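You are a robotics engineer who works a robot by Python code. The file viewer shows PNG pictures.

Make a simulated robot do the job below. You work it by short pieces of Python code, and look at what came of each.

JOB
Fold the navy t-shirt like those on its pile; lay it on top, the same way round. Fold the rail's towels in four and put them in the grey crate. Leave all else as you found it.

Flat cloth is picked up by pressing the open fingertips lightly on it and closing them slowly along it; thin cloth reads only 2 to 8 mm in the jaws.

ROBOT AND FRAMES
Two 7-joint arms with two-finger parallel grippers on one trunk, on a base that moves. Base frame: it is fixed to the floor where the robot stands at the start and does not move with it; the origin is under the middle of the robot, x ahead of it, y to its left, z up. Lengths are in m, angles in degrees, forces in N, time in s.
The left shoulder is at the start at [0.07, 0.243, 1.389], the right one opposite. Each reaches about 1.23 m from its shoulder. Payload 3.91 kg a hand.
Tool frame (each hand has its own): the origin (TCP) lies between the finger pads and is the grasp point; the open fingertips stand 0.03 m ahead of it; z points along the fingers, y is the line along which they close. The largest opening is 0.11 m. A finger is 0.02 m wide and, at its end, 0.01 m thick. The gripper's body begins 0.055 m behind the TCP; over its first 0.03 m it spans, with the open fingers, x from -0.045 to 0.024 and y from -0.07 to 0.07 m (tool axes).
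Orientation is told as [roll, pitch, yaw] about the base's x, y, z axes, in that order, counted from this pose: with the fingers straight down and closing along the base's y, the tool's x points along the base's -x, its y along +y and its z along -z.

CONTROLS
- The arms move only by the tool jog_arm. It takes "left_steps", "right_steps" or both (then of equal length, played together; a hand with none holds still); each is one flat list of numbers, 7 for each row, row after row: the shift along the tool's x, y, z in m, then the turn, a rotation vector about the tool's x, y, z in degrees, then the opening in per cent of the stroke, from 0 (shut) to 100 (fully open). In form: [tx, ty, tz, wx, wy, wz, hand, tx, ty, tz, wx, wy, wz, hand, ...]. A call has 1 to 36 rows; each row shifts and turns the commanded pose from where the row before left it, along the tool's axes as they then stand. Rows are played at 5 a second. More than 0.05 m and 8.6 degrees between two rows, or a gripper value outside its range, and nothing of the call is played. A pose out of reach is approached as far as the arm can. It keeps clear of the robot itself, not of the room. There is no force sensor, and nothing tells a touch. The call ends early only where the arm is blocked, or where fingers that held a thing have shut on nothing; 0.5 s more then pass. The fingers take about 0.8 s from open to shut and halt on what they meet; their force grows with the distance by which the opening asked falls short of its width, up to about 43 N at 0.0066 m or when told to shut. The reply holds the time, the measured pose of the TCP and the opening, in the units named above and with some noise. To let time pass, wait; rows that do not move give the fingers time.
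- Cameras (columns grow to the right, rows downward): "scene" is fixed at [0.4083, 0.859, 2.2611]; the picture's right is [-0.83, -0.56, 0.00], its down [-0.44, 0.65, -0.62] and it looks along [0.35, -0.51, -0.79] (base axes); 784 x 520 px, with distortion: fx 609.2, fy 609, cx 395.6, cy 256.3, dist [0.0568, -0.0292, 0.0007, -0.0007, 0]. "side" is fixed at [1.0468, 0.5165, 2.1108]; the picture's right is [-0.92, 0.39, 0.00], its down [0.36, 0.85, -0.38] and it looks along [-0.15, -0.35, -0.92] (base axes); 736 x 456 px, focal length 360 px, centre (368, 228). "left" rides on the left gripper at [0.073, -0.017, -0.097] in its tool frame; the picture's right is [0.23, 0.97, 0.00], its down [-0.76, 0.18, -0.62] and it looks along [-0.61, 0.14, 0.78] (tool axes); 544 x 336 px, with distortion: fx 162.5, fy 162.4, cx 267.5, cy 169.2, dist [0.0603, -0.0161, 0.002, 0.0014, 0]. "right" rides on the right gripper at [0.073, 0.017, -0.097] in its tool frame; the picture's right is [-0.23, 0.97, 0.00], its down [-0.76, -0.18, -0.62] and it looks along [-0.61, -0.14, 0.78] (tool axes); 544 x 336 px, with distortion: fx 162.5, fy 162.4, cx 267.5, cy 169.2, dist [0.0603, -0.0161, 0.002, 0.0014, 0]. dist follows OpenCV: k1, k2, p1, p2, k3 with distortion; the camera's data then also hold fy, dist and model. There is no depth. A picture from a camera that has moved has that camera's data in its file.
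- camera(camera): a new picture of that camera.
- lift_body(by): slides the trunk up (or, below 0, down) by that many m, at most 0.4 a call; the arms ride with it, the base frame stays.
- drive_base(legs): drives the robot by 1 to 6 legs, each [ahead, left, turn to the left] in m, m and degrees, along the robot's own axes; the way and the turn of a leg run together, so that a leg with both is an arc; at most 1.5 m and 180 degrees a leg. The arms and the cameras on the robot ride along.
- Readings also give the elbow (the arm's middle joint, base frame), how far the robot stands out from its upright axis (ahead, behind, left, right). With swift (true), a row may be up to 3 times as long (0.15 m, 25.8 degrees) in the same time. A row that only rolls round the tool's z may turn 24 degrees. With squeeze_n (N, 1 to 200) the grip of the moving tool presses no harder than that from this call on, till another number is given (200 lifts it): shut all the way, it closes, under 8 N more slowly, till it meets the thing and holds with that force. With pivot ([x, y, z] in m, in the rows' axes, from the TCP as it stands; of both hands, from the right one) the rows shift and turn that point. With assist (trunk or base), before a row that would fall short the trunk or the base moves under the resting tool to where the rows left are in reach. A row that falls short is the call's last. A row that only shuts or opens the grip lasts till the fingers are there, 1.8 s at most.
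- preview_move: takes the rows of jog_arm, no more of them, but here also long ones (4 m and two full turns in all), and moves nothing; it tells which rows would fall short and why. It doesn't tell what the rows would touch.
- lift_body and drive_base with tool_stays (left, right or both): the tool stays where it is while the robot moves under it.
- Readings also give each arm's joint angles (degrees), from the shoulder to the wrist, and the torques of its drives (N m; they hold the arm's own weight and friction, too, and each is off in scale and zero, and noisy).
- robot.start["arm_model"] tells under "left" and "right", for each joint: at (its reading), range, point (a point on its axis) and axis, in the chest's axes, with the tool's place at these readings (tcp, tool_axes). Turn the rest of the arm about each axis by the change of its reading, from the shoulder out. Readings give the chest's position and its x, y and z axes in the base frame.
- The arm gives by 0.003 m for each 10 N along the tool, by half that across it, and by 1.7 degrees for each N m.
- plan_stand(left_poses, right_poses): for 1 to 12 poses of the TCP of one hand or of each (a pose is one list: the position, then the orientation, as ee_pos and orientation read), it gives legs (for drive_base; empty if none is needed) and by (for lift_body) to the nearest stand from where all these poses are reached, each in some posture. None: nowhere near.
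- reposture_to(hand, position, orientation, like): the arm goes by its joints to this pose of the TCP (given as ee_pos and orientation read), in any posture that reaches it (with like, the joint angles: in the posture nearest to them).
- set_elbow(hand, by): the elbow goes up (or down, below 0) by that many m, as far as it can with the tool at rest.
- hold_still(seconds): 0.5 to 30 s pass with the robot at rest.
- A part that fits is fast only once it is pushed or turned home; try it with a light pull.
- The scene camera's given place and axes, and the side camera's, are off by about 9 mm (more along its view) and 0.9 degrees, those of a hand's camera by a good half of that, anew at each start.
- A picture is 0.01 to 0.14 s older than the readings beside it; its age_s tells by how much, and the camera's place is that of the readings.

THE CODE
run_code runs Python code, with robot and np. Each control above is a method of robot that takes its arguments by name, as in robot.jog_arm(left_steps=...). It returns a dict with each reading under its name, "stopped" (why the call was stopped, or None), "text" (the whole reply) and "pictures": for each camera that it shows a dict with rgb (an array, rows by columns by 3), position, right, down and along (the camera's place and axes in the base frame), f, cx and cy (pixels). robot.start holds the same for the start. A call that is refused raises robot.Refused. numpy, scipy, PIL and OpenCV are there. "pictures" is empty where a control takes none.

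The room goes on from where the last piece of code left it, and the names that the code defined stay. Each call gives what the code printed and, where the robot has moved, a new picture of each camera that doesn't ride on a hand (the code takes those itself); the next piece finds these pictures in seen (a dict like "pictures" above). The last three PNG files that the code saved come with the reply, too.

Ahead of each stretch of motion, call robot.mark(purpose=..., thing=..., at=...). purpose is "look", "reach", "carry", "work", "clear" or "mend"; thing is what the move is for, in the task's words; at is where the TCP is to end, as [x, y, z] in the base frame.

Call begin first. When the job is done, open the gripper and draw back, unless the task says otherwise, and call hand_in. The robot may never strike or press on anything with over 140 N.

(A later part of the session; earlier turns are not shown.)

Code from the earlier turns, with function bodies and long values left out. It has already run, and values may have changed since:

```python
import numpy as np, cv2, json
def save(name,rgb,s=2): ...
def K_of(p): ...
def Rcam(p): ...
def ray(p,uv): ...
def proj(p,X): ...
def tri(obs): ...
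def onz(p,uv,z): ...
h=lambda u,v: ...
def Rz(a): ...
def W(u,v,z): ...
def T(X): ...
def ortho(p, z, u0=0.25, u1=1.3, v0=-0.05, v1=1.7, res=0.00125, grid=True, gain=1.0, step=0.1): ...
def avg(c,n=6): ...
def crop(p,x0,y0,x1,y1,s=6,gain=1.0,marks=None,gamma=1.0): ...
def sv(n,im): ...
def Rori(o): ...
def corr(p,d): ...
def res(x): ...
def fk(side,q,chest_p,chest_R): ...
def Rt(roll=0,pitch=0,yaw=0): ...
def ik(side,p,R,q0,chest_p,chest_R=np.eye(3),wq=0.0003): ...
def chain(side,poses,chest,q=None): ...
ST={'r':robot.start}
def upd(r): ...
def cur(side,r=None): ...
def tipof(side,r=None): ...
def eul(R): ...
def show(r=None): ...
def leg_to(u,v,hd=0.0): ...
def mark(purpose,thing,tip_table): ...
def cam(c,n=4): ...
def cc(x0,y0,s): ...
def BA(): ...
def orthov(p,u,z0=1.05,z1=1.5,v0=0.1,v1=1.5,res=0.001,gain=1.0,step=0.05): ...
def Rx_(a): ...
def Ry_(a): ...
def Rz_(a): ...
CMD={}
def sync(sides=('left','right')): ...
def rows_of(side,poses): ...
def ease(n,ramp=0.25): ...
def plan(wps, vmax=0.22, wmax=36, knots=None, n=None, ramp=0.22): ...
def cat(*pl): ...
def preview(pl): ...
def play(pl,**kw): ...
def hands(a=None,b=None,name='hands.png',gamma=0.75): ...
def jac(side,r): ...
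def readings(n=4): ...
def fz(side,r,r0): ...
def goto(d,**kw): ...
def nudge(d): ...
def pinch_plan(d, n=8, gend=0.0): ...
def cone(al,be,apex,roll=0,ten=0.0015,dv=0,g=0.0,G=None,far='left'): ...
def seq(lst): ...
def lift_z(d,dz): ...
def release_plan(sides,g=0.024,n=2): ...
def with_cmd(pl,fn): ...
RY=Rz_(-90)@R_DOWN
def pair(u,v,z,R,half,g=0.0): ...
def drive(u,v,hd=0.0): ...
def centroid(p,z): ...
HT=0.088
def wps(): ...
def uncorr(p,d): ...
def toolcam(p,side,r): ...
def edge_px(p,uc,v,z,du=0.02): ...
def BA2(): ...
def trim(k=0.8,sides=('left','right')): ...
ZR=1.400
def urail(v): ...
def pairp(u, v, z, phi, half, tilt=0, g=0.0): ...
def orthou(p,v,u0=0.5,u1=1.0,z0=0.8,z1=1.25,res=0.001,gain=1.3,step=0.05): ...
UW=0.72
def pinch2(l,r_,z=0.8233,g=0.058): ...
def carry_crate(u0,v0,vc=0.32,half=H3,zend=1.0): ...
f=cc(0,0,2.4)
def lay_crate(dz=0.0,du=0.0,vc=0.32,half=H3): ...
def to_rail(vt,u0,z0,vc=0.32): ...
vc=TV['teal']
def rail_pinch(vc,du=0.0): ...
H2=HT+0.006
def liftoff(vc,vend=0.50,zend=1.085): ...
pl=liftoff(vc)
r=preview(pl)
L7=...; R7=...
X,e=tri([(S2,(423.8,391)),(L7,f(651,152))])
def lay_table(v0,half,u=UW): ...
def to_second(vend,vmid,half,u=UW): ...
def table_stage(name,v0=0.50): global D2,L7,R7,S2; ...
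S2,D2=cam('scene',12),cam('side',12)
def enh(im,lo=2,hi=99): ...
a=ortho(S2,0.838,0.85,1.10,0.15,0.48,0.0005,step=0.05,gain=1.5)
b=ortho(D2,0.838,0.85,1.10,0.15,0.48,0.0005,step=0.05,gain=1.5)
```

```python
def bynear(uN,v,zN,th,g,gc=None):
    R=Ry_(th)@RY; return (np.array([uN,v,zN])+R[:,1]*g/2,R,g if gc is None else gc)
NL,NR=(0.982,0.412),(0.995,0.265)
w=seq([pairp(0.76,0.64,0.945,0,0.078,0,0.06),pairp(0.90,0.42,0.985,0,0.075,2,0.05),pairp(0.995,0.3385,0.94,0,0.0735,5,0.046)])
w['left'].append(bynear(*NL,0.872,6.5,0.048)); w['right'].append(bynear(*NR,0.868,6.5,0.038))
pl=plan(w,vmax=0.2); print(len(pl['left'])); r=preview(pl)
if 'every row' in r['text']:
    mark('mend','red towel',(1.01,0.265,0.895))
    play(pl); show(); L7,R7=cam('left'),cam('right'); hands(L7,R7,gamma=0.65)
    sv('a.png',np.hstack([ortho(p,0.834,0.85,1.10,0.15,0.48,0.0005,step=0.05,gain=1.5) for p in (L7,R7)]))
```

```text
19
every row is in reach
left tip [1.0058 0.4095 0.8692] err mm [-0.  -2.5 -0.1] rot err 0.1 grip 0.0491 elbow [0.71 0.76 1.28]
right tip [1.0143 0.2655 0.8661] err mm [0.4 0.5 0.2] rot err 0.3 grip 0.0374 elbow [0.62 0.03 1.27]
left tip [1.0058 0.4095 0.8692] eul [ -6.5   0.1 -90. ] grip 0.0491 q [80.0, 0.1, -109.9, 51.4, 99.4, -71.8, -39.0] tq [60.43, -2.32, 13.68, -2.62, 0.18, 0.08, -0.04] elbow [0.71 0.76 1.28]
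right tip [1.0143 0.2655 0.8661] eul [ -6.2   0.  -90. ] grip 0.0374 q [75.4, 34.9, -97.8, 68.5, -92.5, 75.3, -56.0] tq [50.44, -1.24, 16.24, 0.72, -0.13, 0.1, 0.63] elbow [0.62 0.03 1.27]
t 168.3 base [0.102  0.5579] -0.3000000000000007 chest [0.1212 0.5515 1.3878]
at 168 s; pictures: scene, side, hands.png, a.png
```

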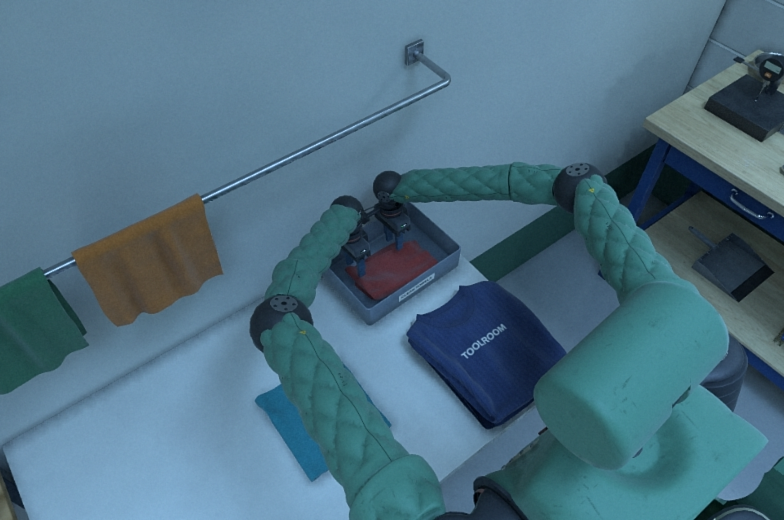

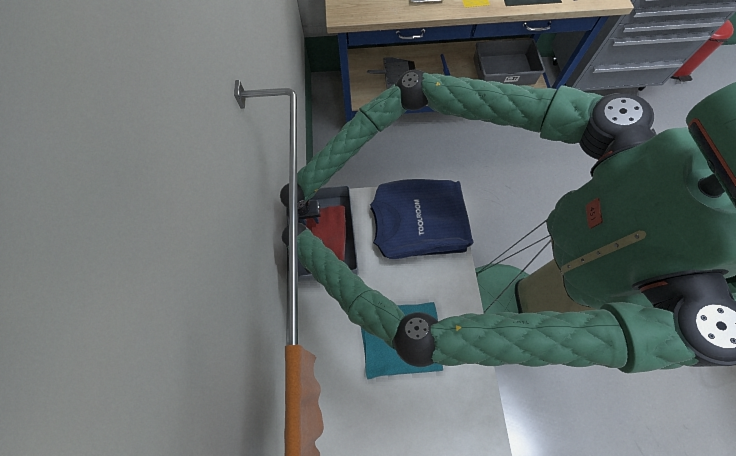

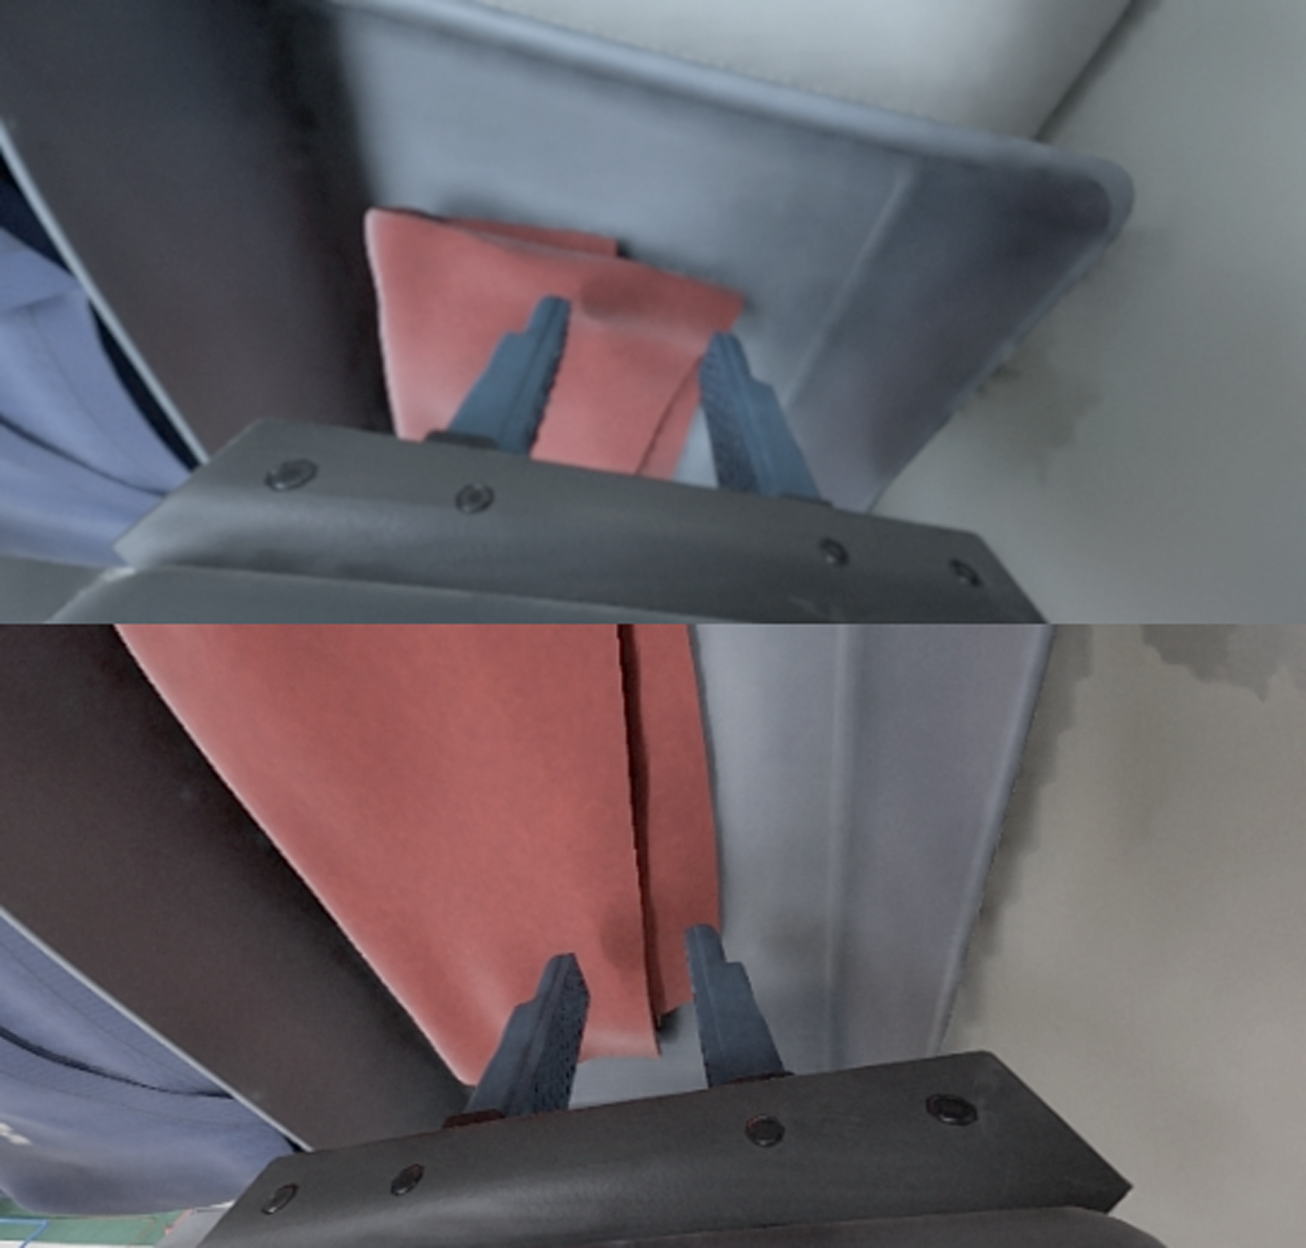

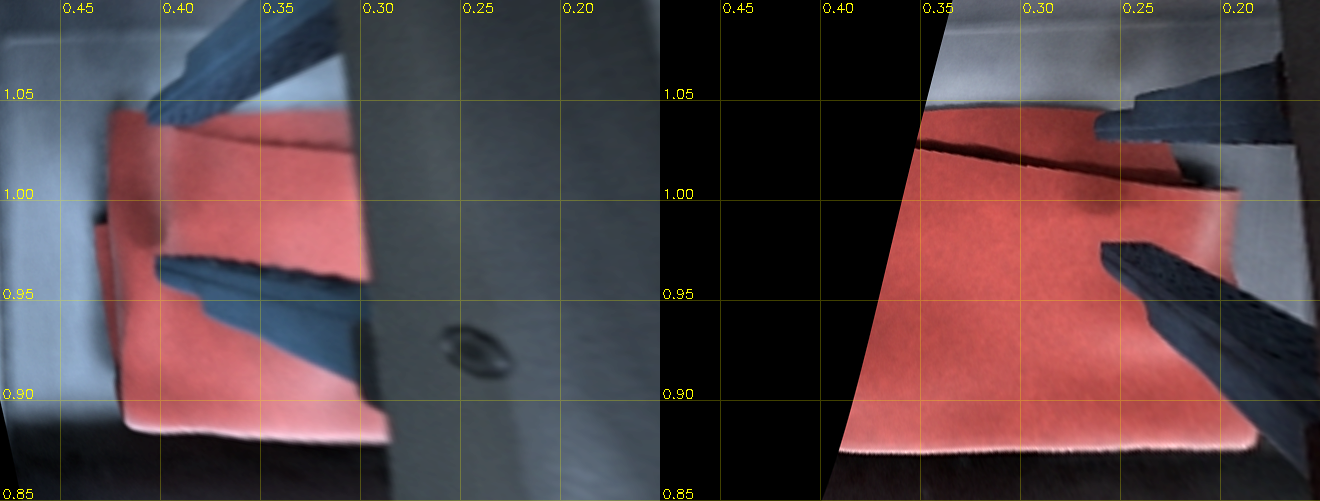

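```python
trim()
NL,NR=(0.984,0.412),(1.001,0.268); gL,gR=0.0491,0.0374
mark('mend','red towel',(1.02,0.268,0.862))
goto({'left':bynear(*NL,0.842,6.5,gL,0.048),'right':bynear(*NR,0.839,6.5,gR,0.038)},vmax=0.05)
r0=ST['r']; act={'left','right'}
for i,st in enumerate([0.006,0.0025,0.002,0.002]):
    r=nudge({s:(0,0,-st) for s in act})
    for s in list(act):
        F=fz(s,r,r0); e=tipof(s,r)[2]-CMD[s][0][2]
        print(i,s,'cmd %.4f meas %.4f F %.1f'%(CMD[s][0][2],tipof(s,r)[2],F),r[s+'_grip_width'])
        if e>0.0017: act.discard(s)
    if not act: break
hands(gamma=0.65)
```

```text
left tip [1.0082 0.4118 0.8394] err mm [-0.1 -0.2  0.2] rot err 0.3 grip 0.0472 elbow [0.7  0.75 1.26]
right tip [1.0198 0.2675 0.8373] err mm [ 0.2 -0.5  0.4] rot err 0.1 grip 0.0378 elbow [0.62 0.05 1.25]
0 right cmd 0.8309 meas 0.8335 F 4.4 0.0378
0 left cmd 0.8332 meas 0.8345 F 2.5 0.0472
1 left cmd 0.8307 meas 0.8334 F 6.4 0.0472
at 171 s; pictures: scene, side, hands.png
```

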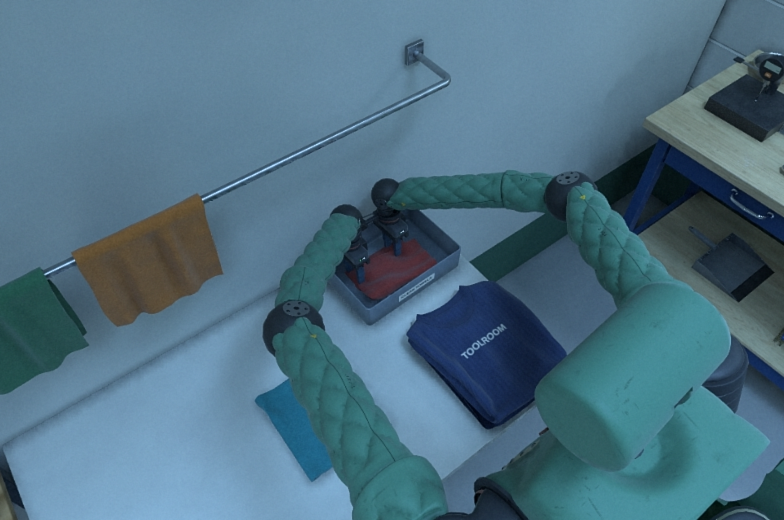

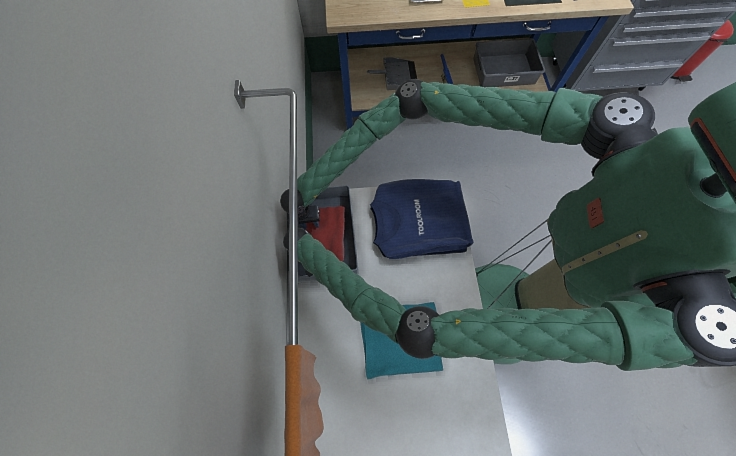

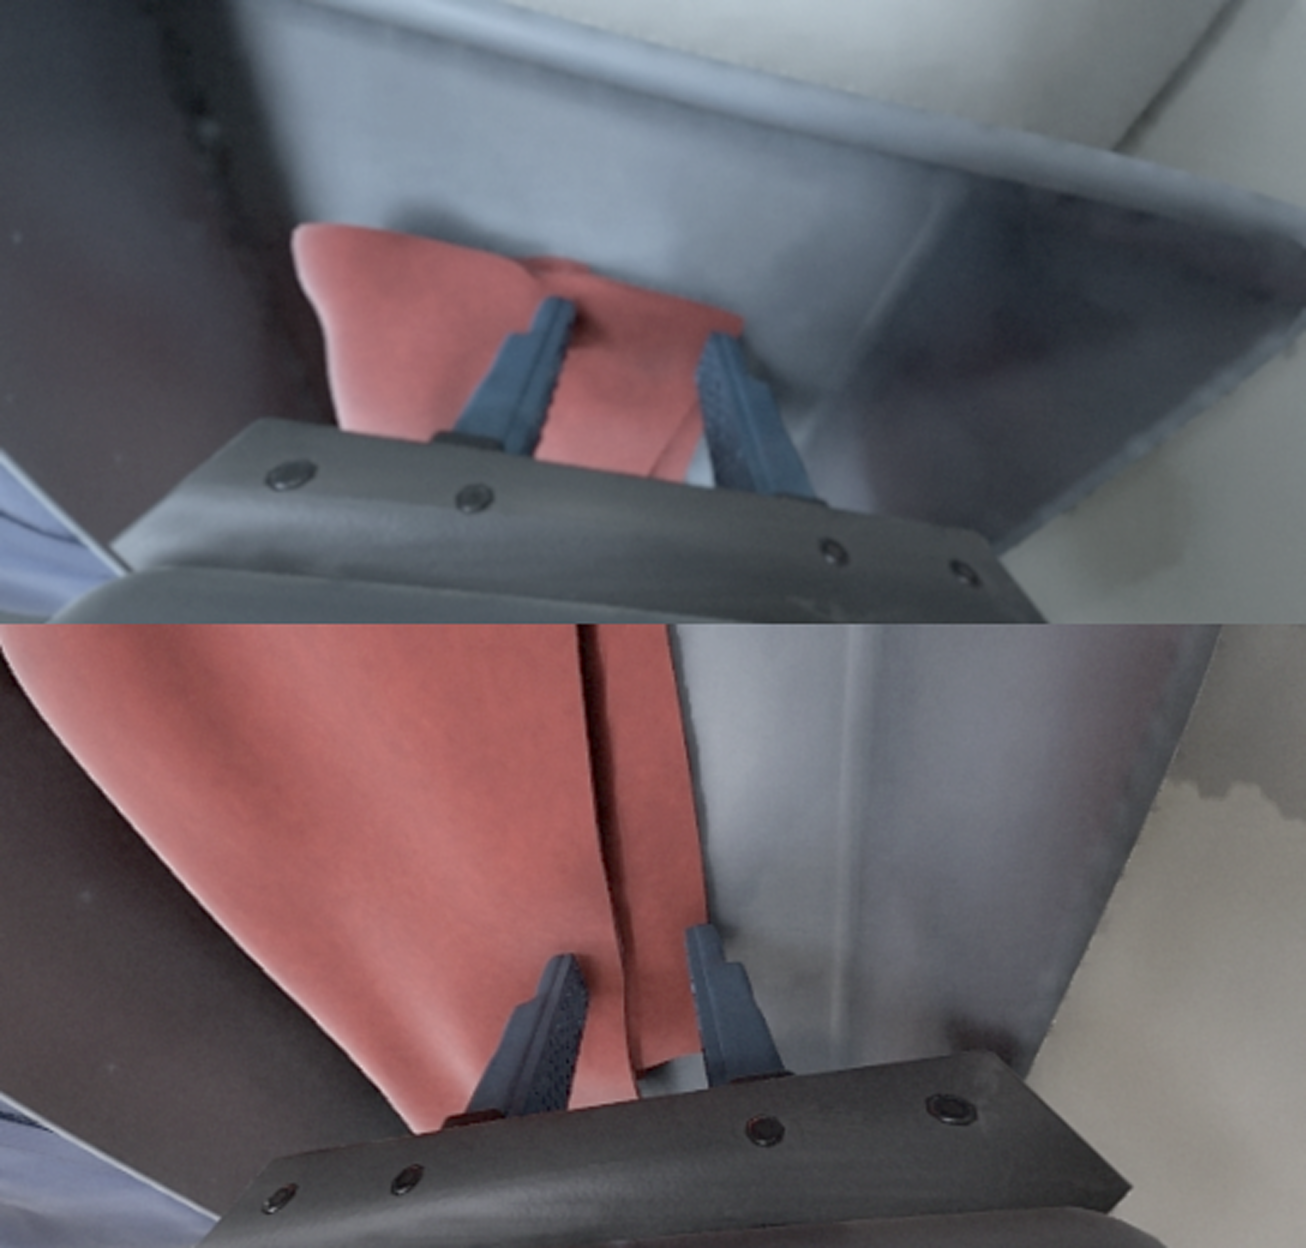

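```python
zL=CMD['left'][0][2]+gL/2*np.sin(np.radians(6.5)); zR=CMD['right'][0][2]+gR/2*np.sin(np.radians(6.5))
pl={'left':[],'right':[]}
for s,N,zN,g0,t0 in (('left',NL,zL,0.0472,7.5),('right',NR,zR,0.0378,9.5)):
    pl[s]+=[bynear(*N,zN,t0,g0,CMD[s][2])]*2
    for k in range(1,7):
        g=g0+(0.013-g0)*k/6; pl[s].append(bynear(*N,zN-0.0008*k/6,t0+(10.5-t0)*k/6,g))
    pl[s]+=[bynear(*N,zN-0.0008,10.5,0.010,0.0)]*3
mark('mend','red towel',(1.0,0.268,0.90))
r=play(pl); hands(name='a.png',gamma=0.65)
print(r['left_grip_width'],r['right_grip_width'])
if min(r['left_grip_width'],r['right_grip_width'])>0.003:
    G={s:CMD[s] for s in CMD}
    w={s:[(G[s][0]+np.array([-0.003,0,0.015]),Ry_(9)@RY,0.0),(G[s][0]+np.array([-0.018,0,0.05]),Ry_(5)@RY,0.0)] for s in G}
    play(plan(w,vmax=0.07)); hands(gamma=0.65)
    S2,D2=cam('scene'),cam('side')
    sv('b.png',np.hstack([crop(S2,310,180,470,330,5,1.3,gamma=0.7),crop(D2,270,160,380,310,5,1.2,gamma=0.7)]))
```

```text
left tip [0.9887 0.4108 0.8338] err mm [-0.2 -1.2  2. ] rot err 0.2 grip 0.0066 elbow [0.7  0.75 1.25]
right tip [1.0075 0.268  0.8354] err mm [ 1.6 -0.   4.1] rot err 0.2 grip 0.0074 elbow [0.63 0.05 1.25]
0.0066 0.0074
left tip [0.9703 0.4117 0.8815] err mm [-0.6 -0.3 -0.3] rot err 0.4 grip 0.0043 elbow [0.71 0.79 1.3 ]
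right tip [0.9881 0.2677 0.8807] err mm [ 0.2 -0.3 -0.6] rot err 0.3 grip 0.0047 elbow [0.6  0.   1.28]
at 175 s; pictures: scene, side, a.png, hands.png, b.png
```

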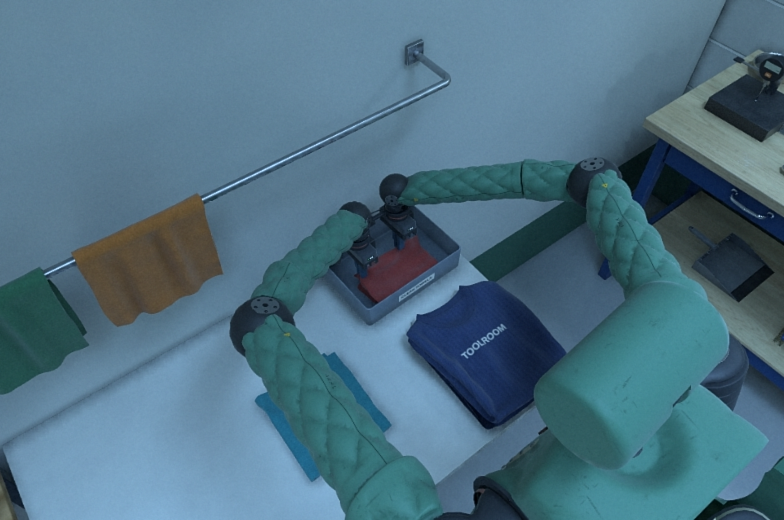

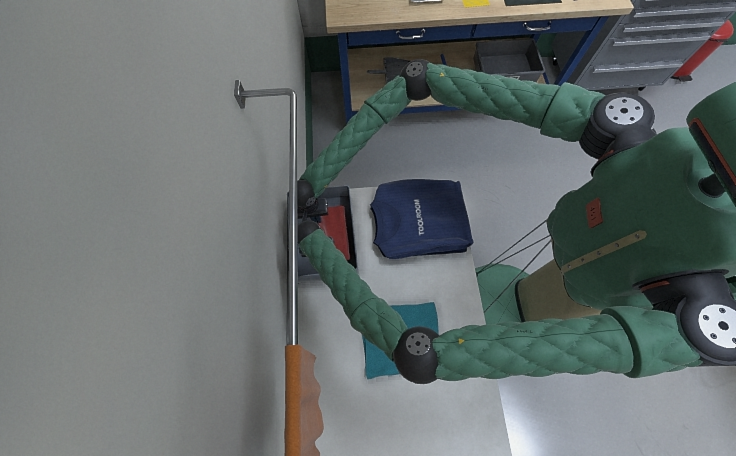

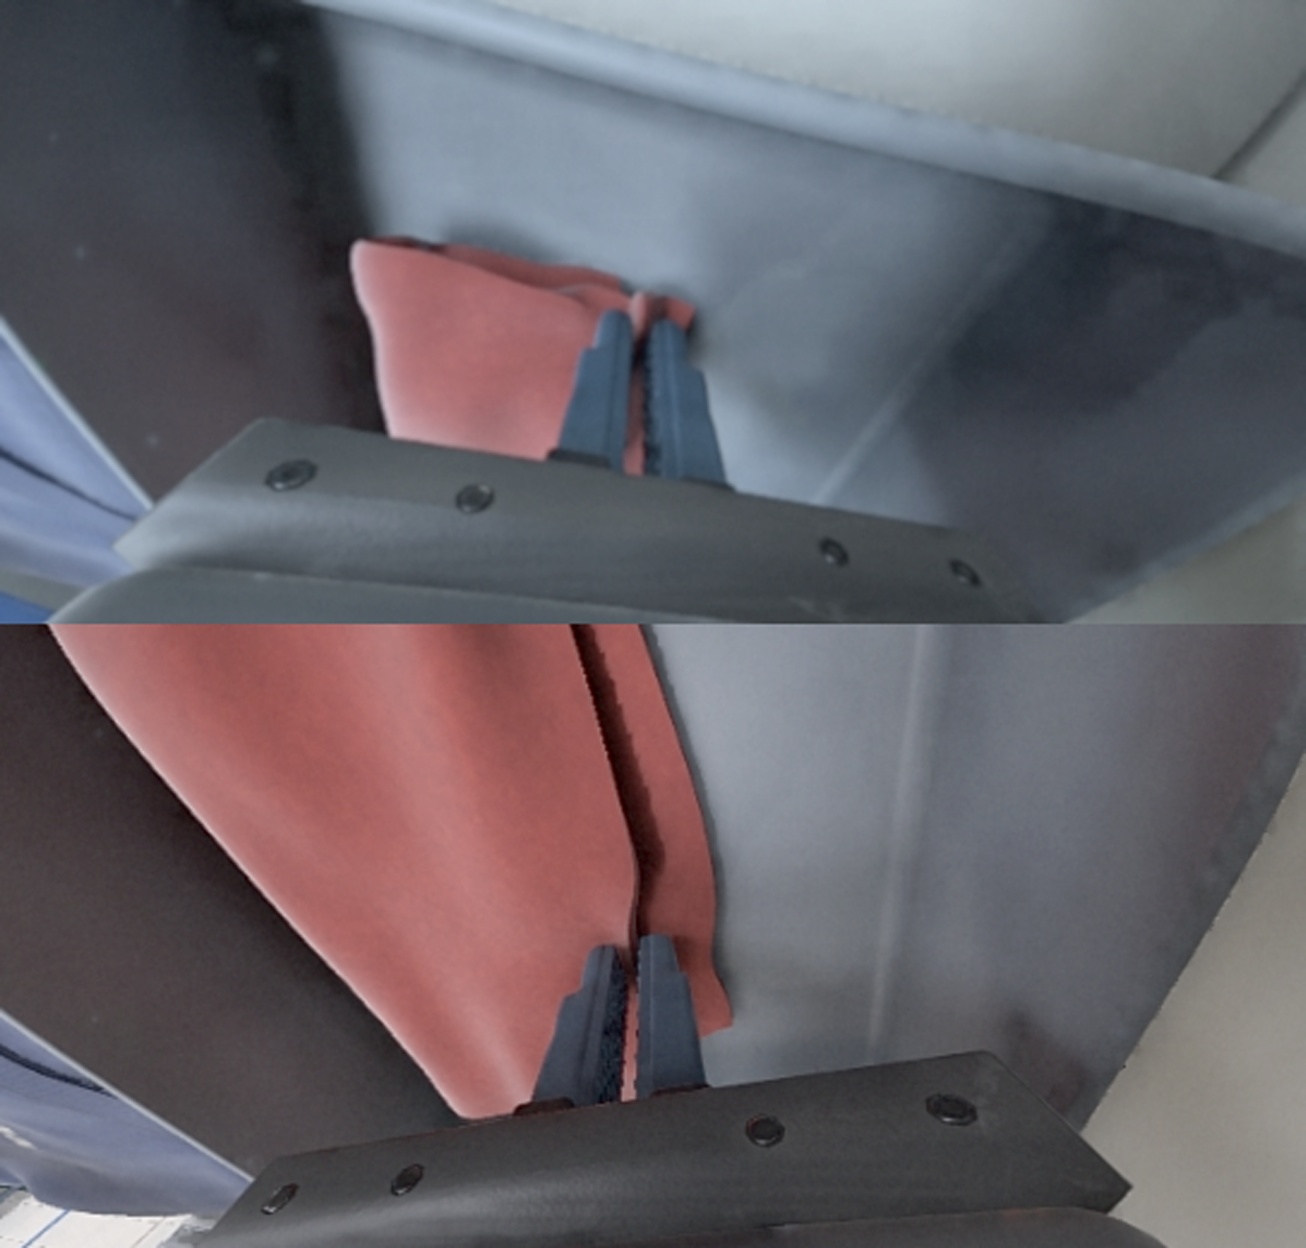

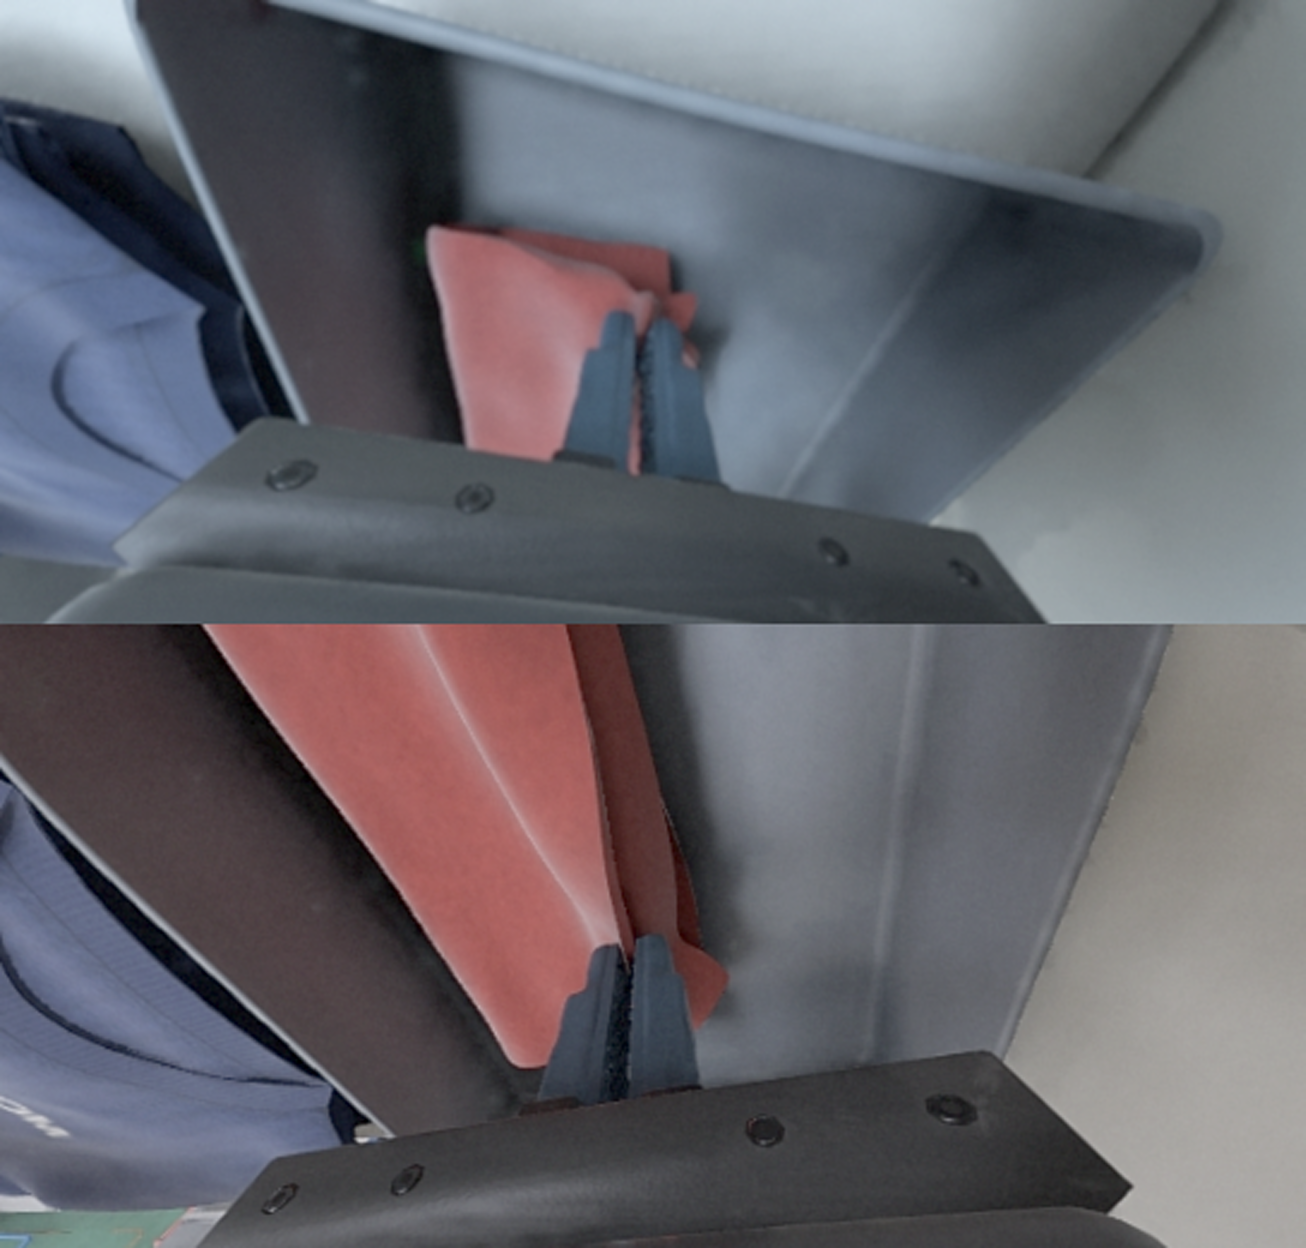

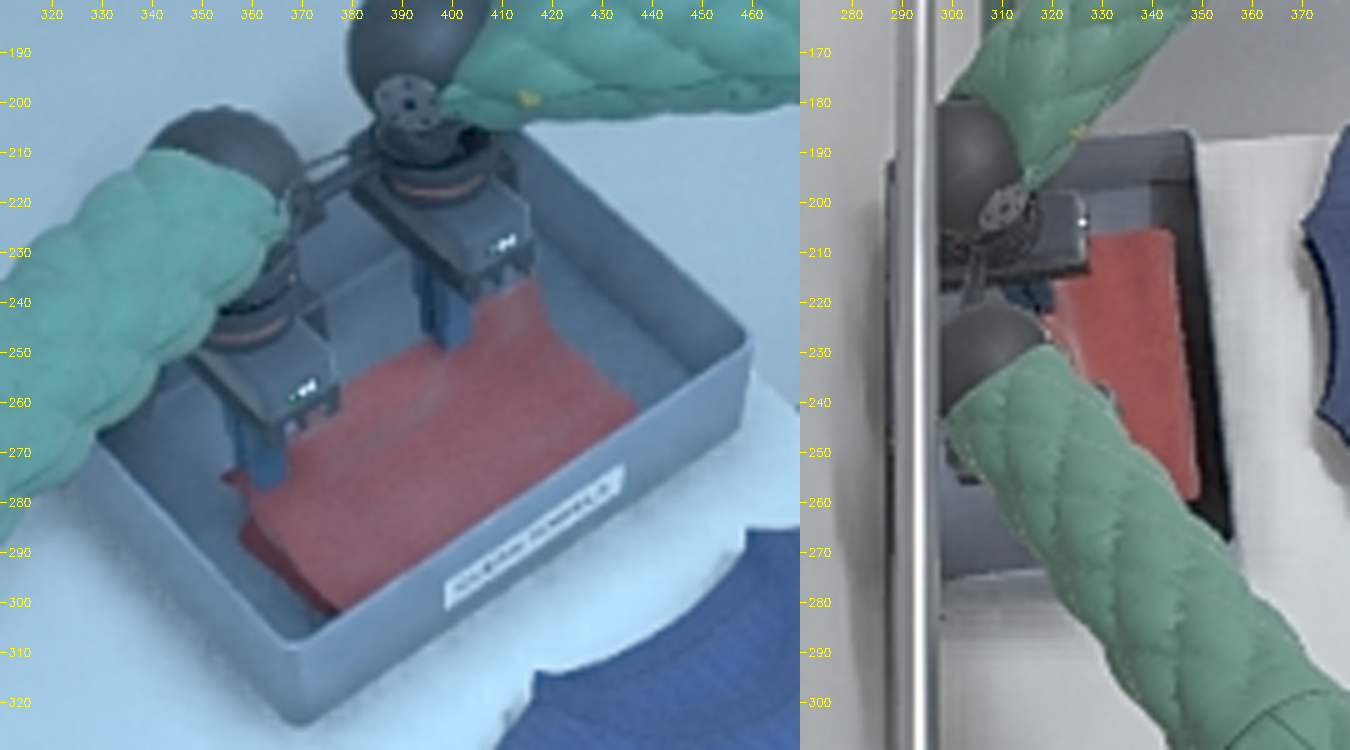

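```python
def hp(u,v,z,t,g=0.0): return (np.array([u,v,z]),Ry_(t)@RY,g)
vl,vr=0.413,0.268
w={'left':[hp(0.945,vl,0.908,2),hp(0.912,vl,0.925,-2),hp(0.884,vl,0.903,0),hp(0.915,vl,0.884,7),hp(0.941,vl+0.002,0.853,12)],
   'right':[hp(0.955,vr,0.925,2),hp(0.912,vr,0.950,-2),hp(0.880,vr+0.001,0.935,0),hp(0.930,vr+0.002,0.903,7),hp(0.968,vr+0.004,0.852,12)]}
# keep the distance between the two pinches as it is in the cloth
L0_=np.linalg.norm(G['left'][0]-G['right'][0])+0.001
for i in range(5):
    a,b=w['left'][i][0],w['right'][i][0]; dv=np.sqrt(L0_**2-(a[0]-b[0])**2-(a[2]-b[2])**2); b[1]=a[1]-dv; print(a,b)
pl=plan(w,vmax=0.08); print(len(pl['left'])); r=preview(pl)
if 'every row' in r['text']:
    mark('mend','red towel',(0.974,0.272,0.881))
    play(pl); L7,R7=cam('left'),cam('right'); hands(L7,R7,gamma=0.65)
    S2,D2=cam('scene'),cam('side')
    sv('b.png',np.hstack([crop(S2,310,180,470,330,5,1.3,gamma=0.7),crop(D2,270,160,380,310,5,1.2,gamma=0.7)]))
    sv('a.png',np.hstack([ortho(p,0.838,0.85,1.10,0.15,0.48,0.0005,step=0.05,gain=1.5) for p in (L7,R7)]))
```

```text
[0.945 0.413 0.908] [0.955  0.2683 0.925 ]
[0.912 0.413 0.925] [0.912  0.2692 0.95  ]
[0.884 0.413 0.903] [0.88   0.2706 0.935 ]
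[0.915 0.413 0.884] [0.93  0.269 0.903]
[0.941 0.415 0.853] [0.968  0.2715 0.852 ]
23
every row is in reach
left tip [0.941  0.4167 0.8535] err mm [-0.   1.7  0.5] rot err 0.6 grip 0.0043 elbow [0.71 0.8  1.28]
right tip [0.9675 0.271  0.8525] err mm [-0.5 -0.5  0.5] rot err 0.4 grip 0.0023 elbow [0.61 0.02 1.26]
at 180 s; pictures: scene, side, hands.png, b.png, a.png
```

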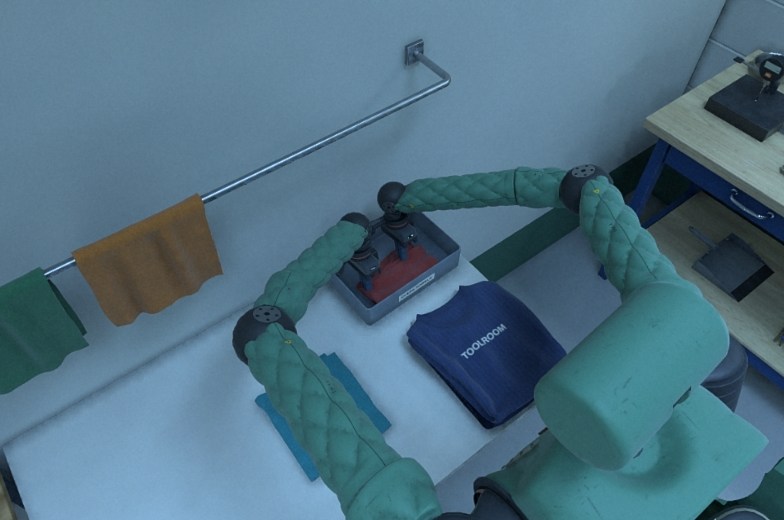

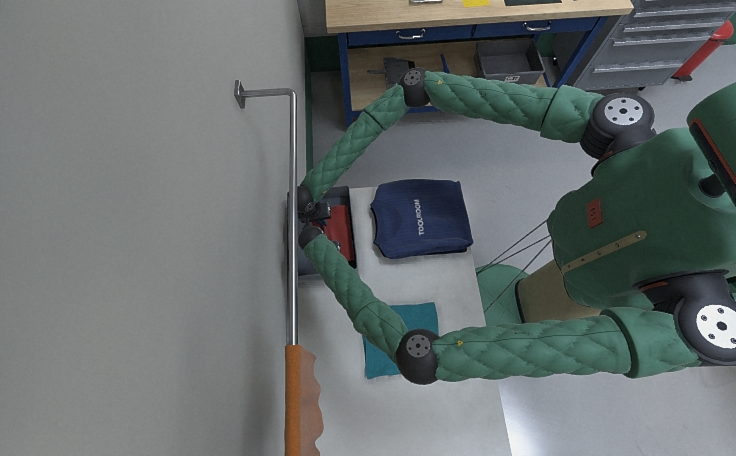

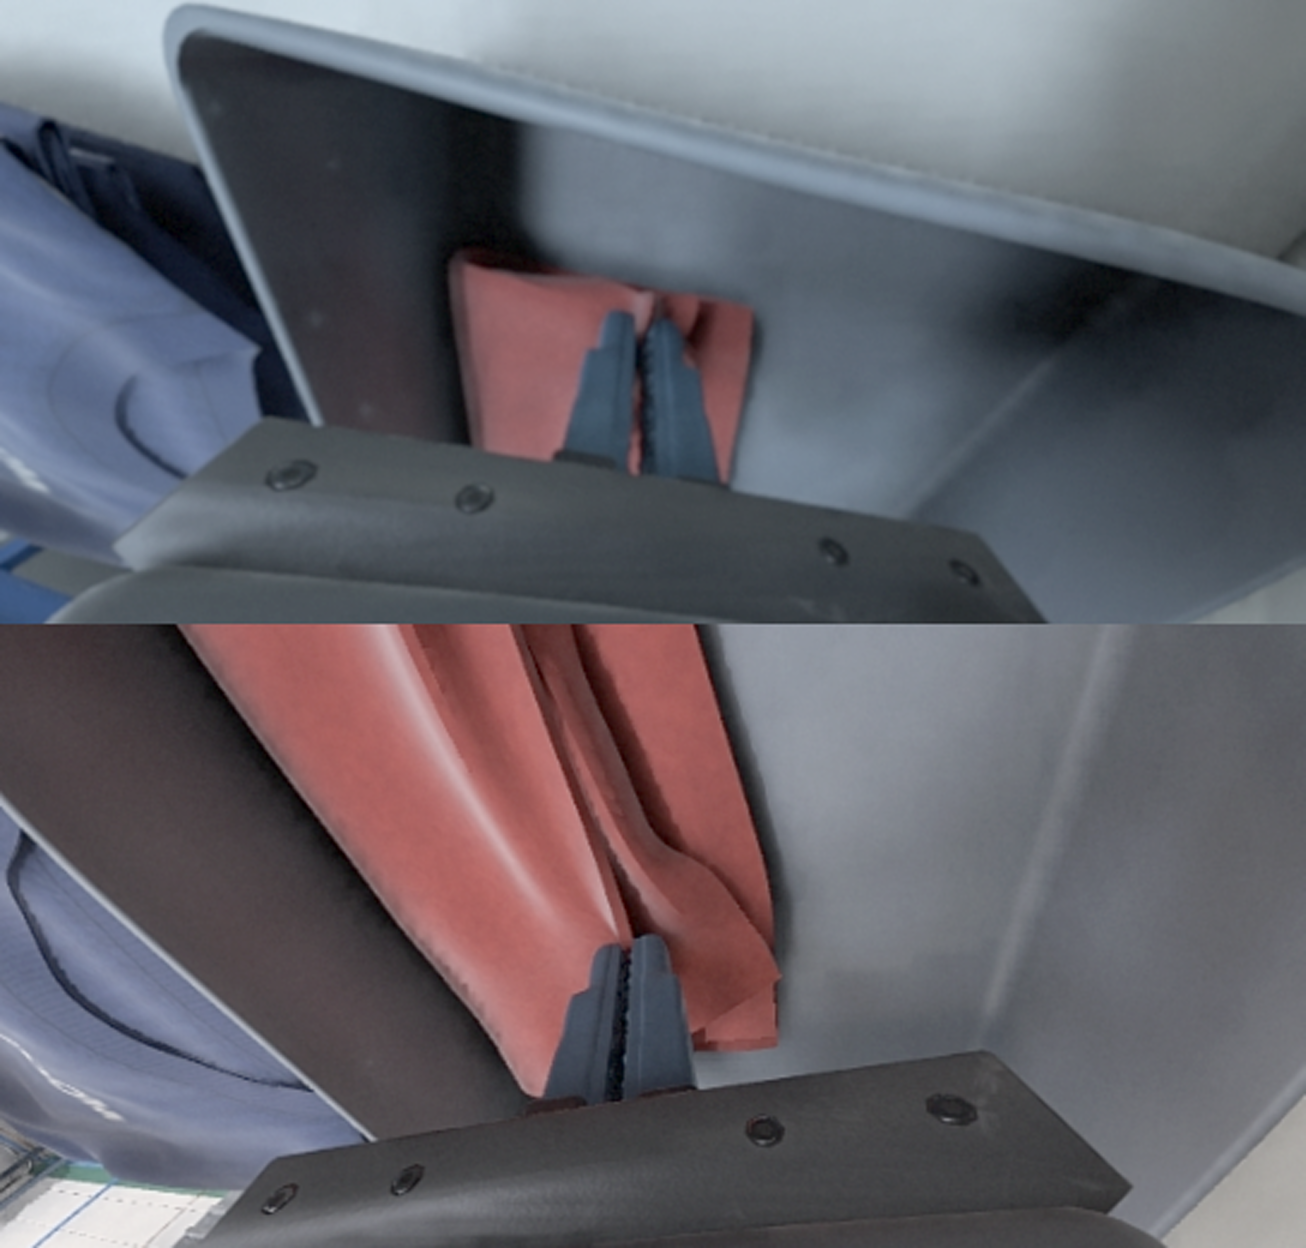

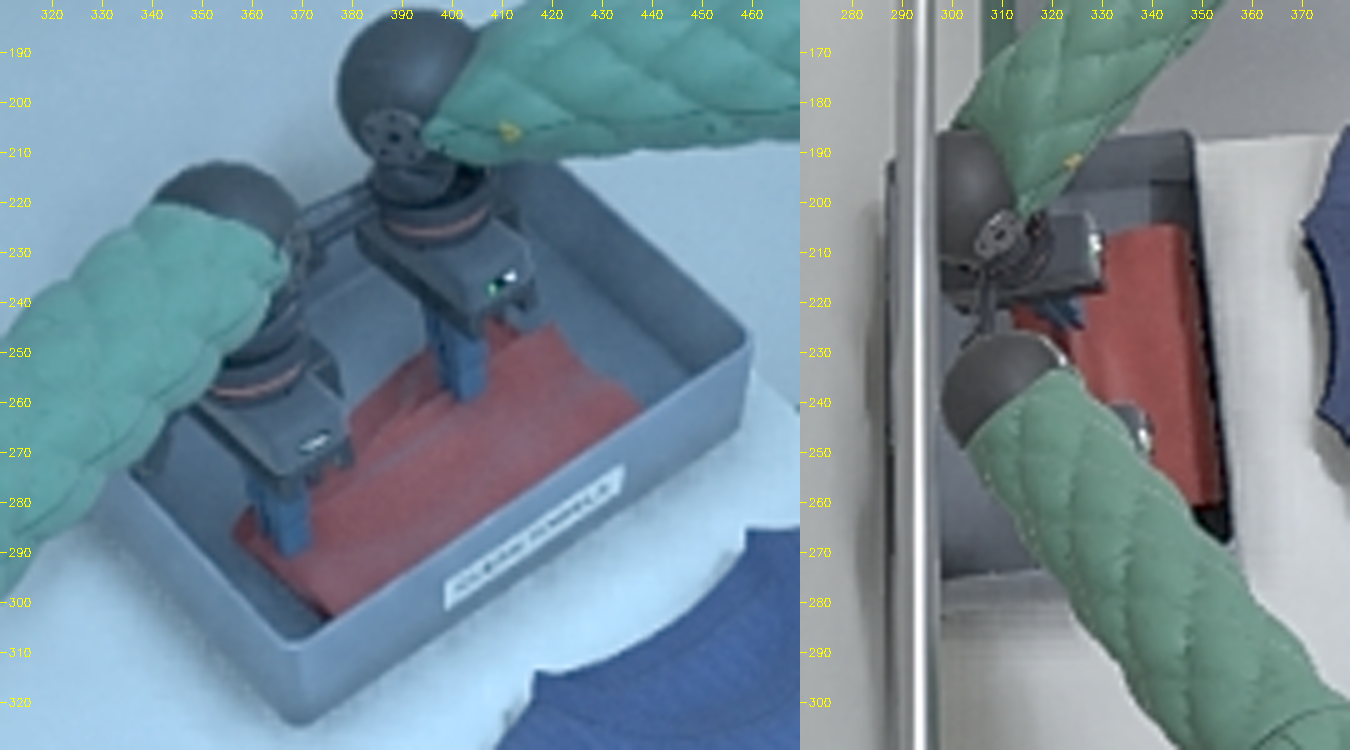

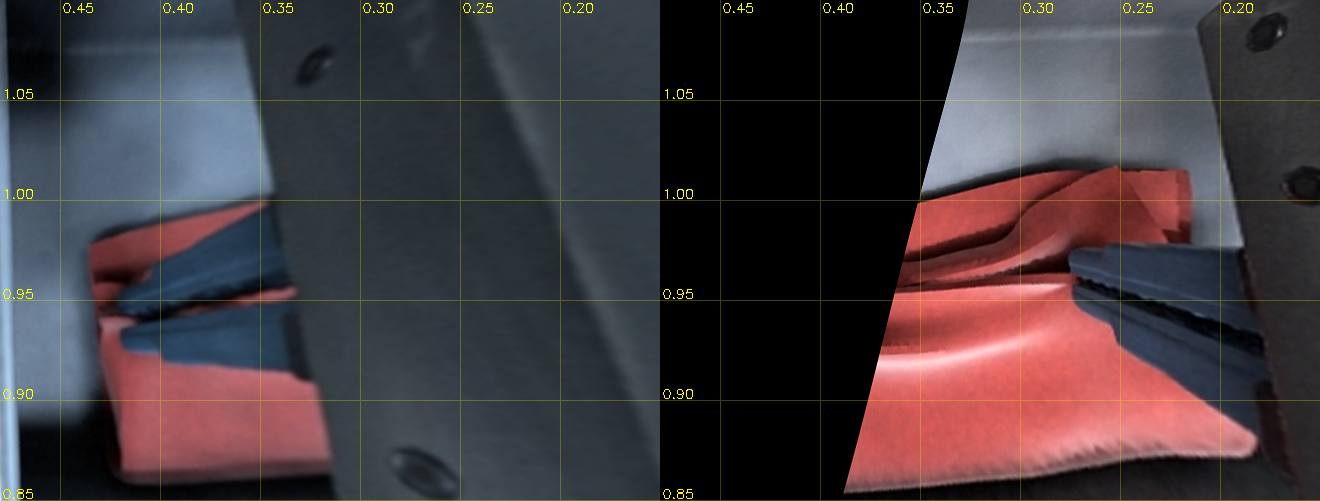

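```python
w={'left':[hp(0.953,0.416,0.851,14)],'right':[hp(0.992,0.274,0.849,12)]}
p1=plan(w,vmax=0.05)
p1=with_cmd(p1,lambda:release_plan(['left','right'],g=0.024,n=3))
def back():
    w=seq([pairp(0.90,0.43,0.985,0,0.075,3,0.045),pairp(0.76,0.65,0.945,0,0.076,0,0.06),pairp(0.72,0.711,0.862,0,0.0745,0,0.068)])
    w['left'].insert(0,hp(0.962,0.416,0.905,9,0.026)); w['right'].insert(0,hp(0.999,0.27,0.905,8,0.026))
    return plan(w,vmax=0.2)
pl=with_cmd(p1,back); r=preview(pl)
if 'every row' in r['text']:
    mark('mend','red towel',(0.998,0.274,0.878)); play(p1)
    mark('reach','teal towel',(0.72,0.6365,0.892)); play({s:pl[s][len(p1[s]):] for s in pl})
    S2,D2=cam('scene',10),cam('side',10)
    a=ortho(S2,0.838,0.83,1.10,0.15,0.48,0.0005,step=0.05,gain=1.5); b=ortho(D2,0.838,0.83,1.10,0.15,0.48,0.0005,step=0.05,gain=1.5)
    sv('a.png',np.hstack([a,b])); hands()
```

```text
every row is in reach
left tip [0.953  0.4182 0.8516] err mm [0.  2.2 0.6] rot err 0.2 grip 0.0242 elbow [0.7  0.78 1.27]
right tip [0.9916 0.2728 0.8488] err mm [-0.4 -1.2 -0.2] rot err 0.3 grip 0.0246 elbow [0.62 0.04 1.26]
left tip [0.7205 0.7878 0.863 ] err mm [0.5 2.3 1. ] rot err 0.1 grip 0.0675 elbow [0.56 1.18 1.36]
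right tip [0.7192 0.6366 0.8615] err mm [-0.8  0.1 -0.5] rot err 0.1 grip 0.0675 elbow [0.66 0.15 1.23]
at 187 s; pictures: scene, side, a.png, hands.png
```

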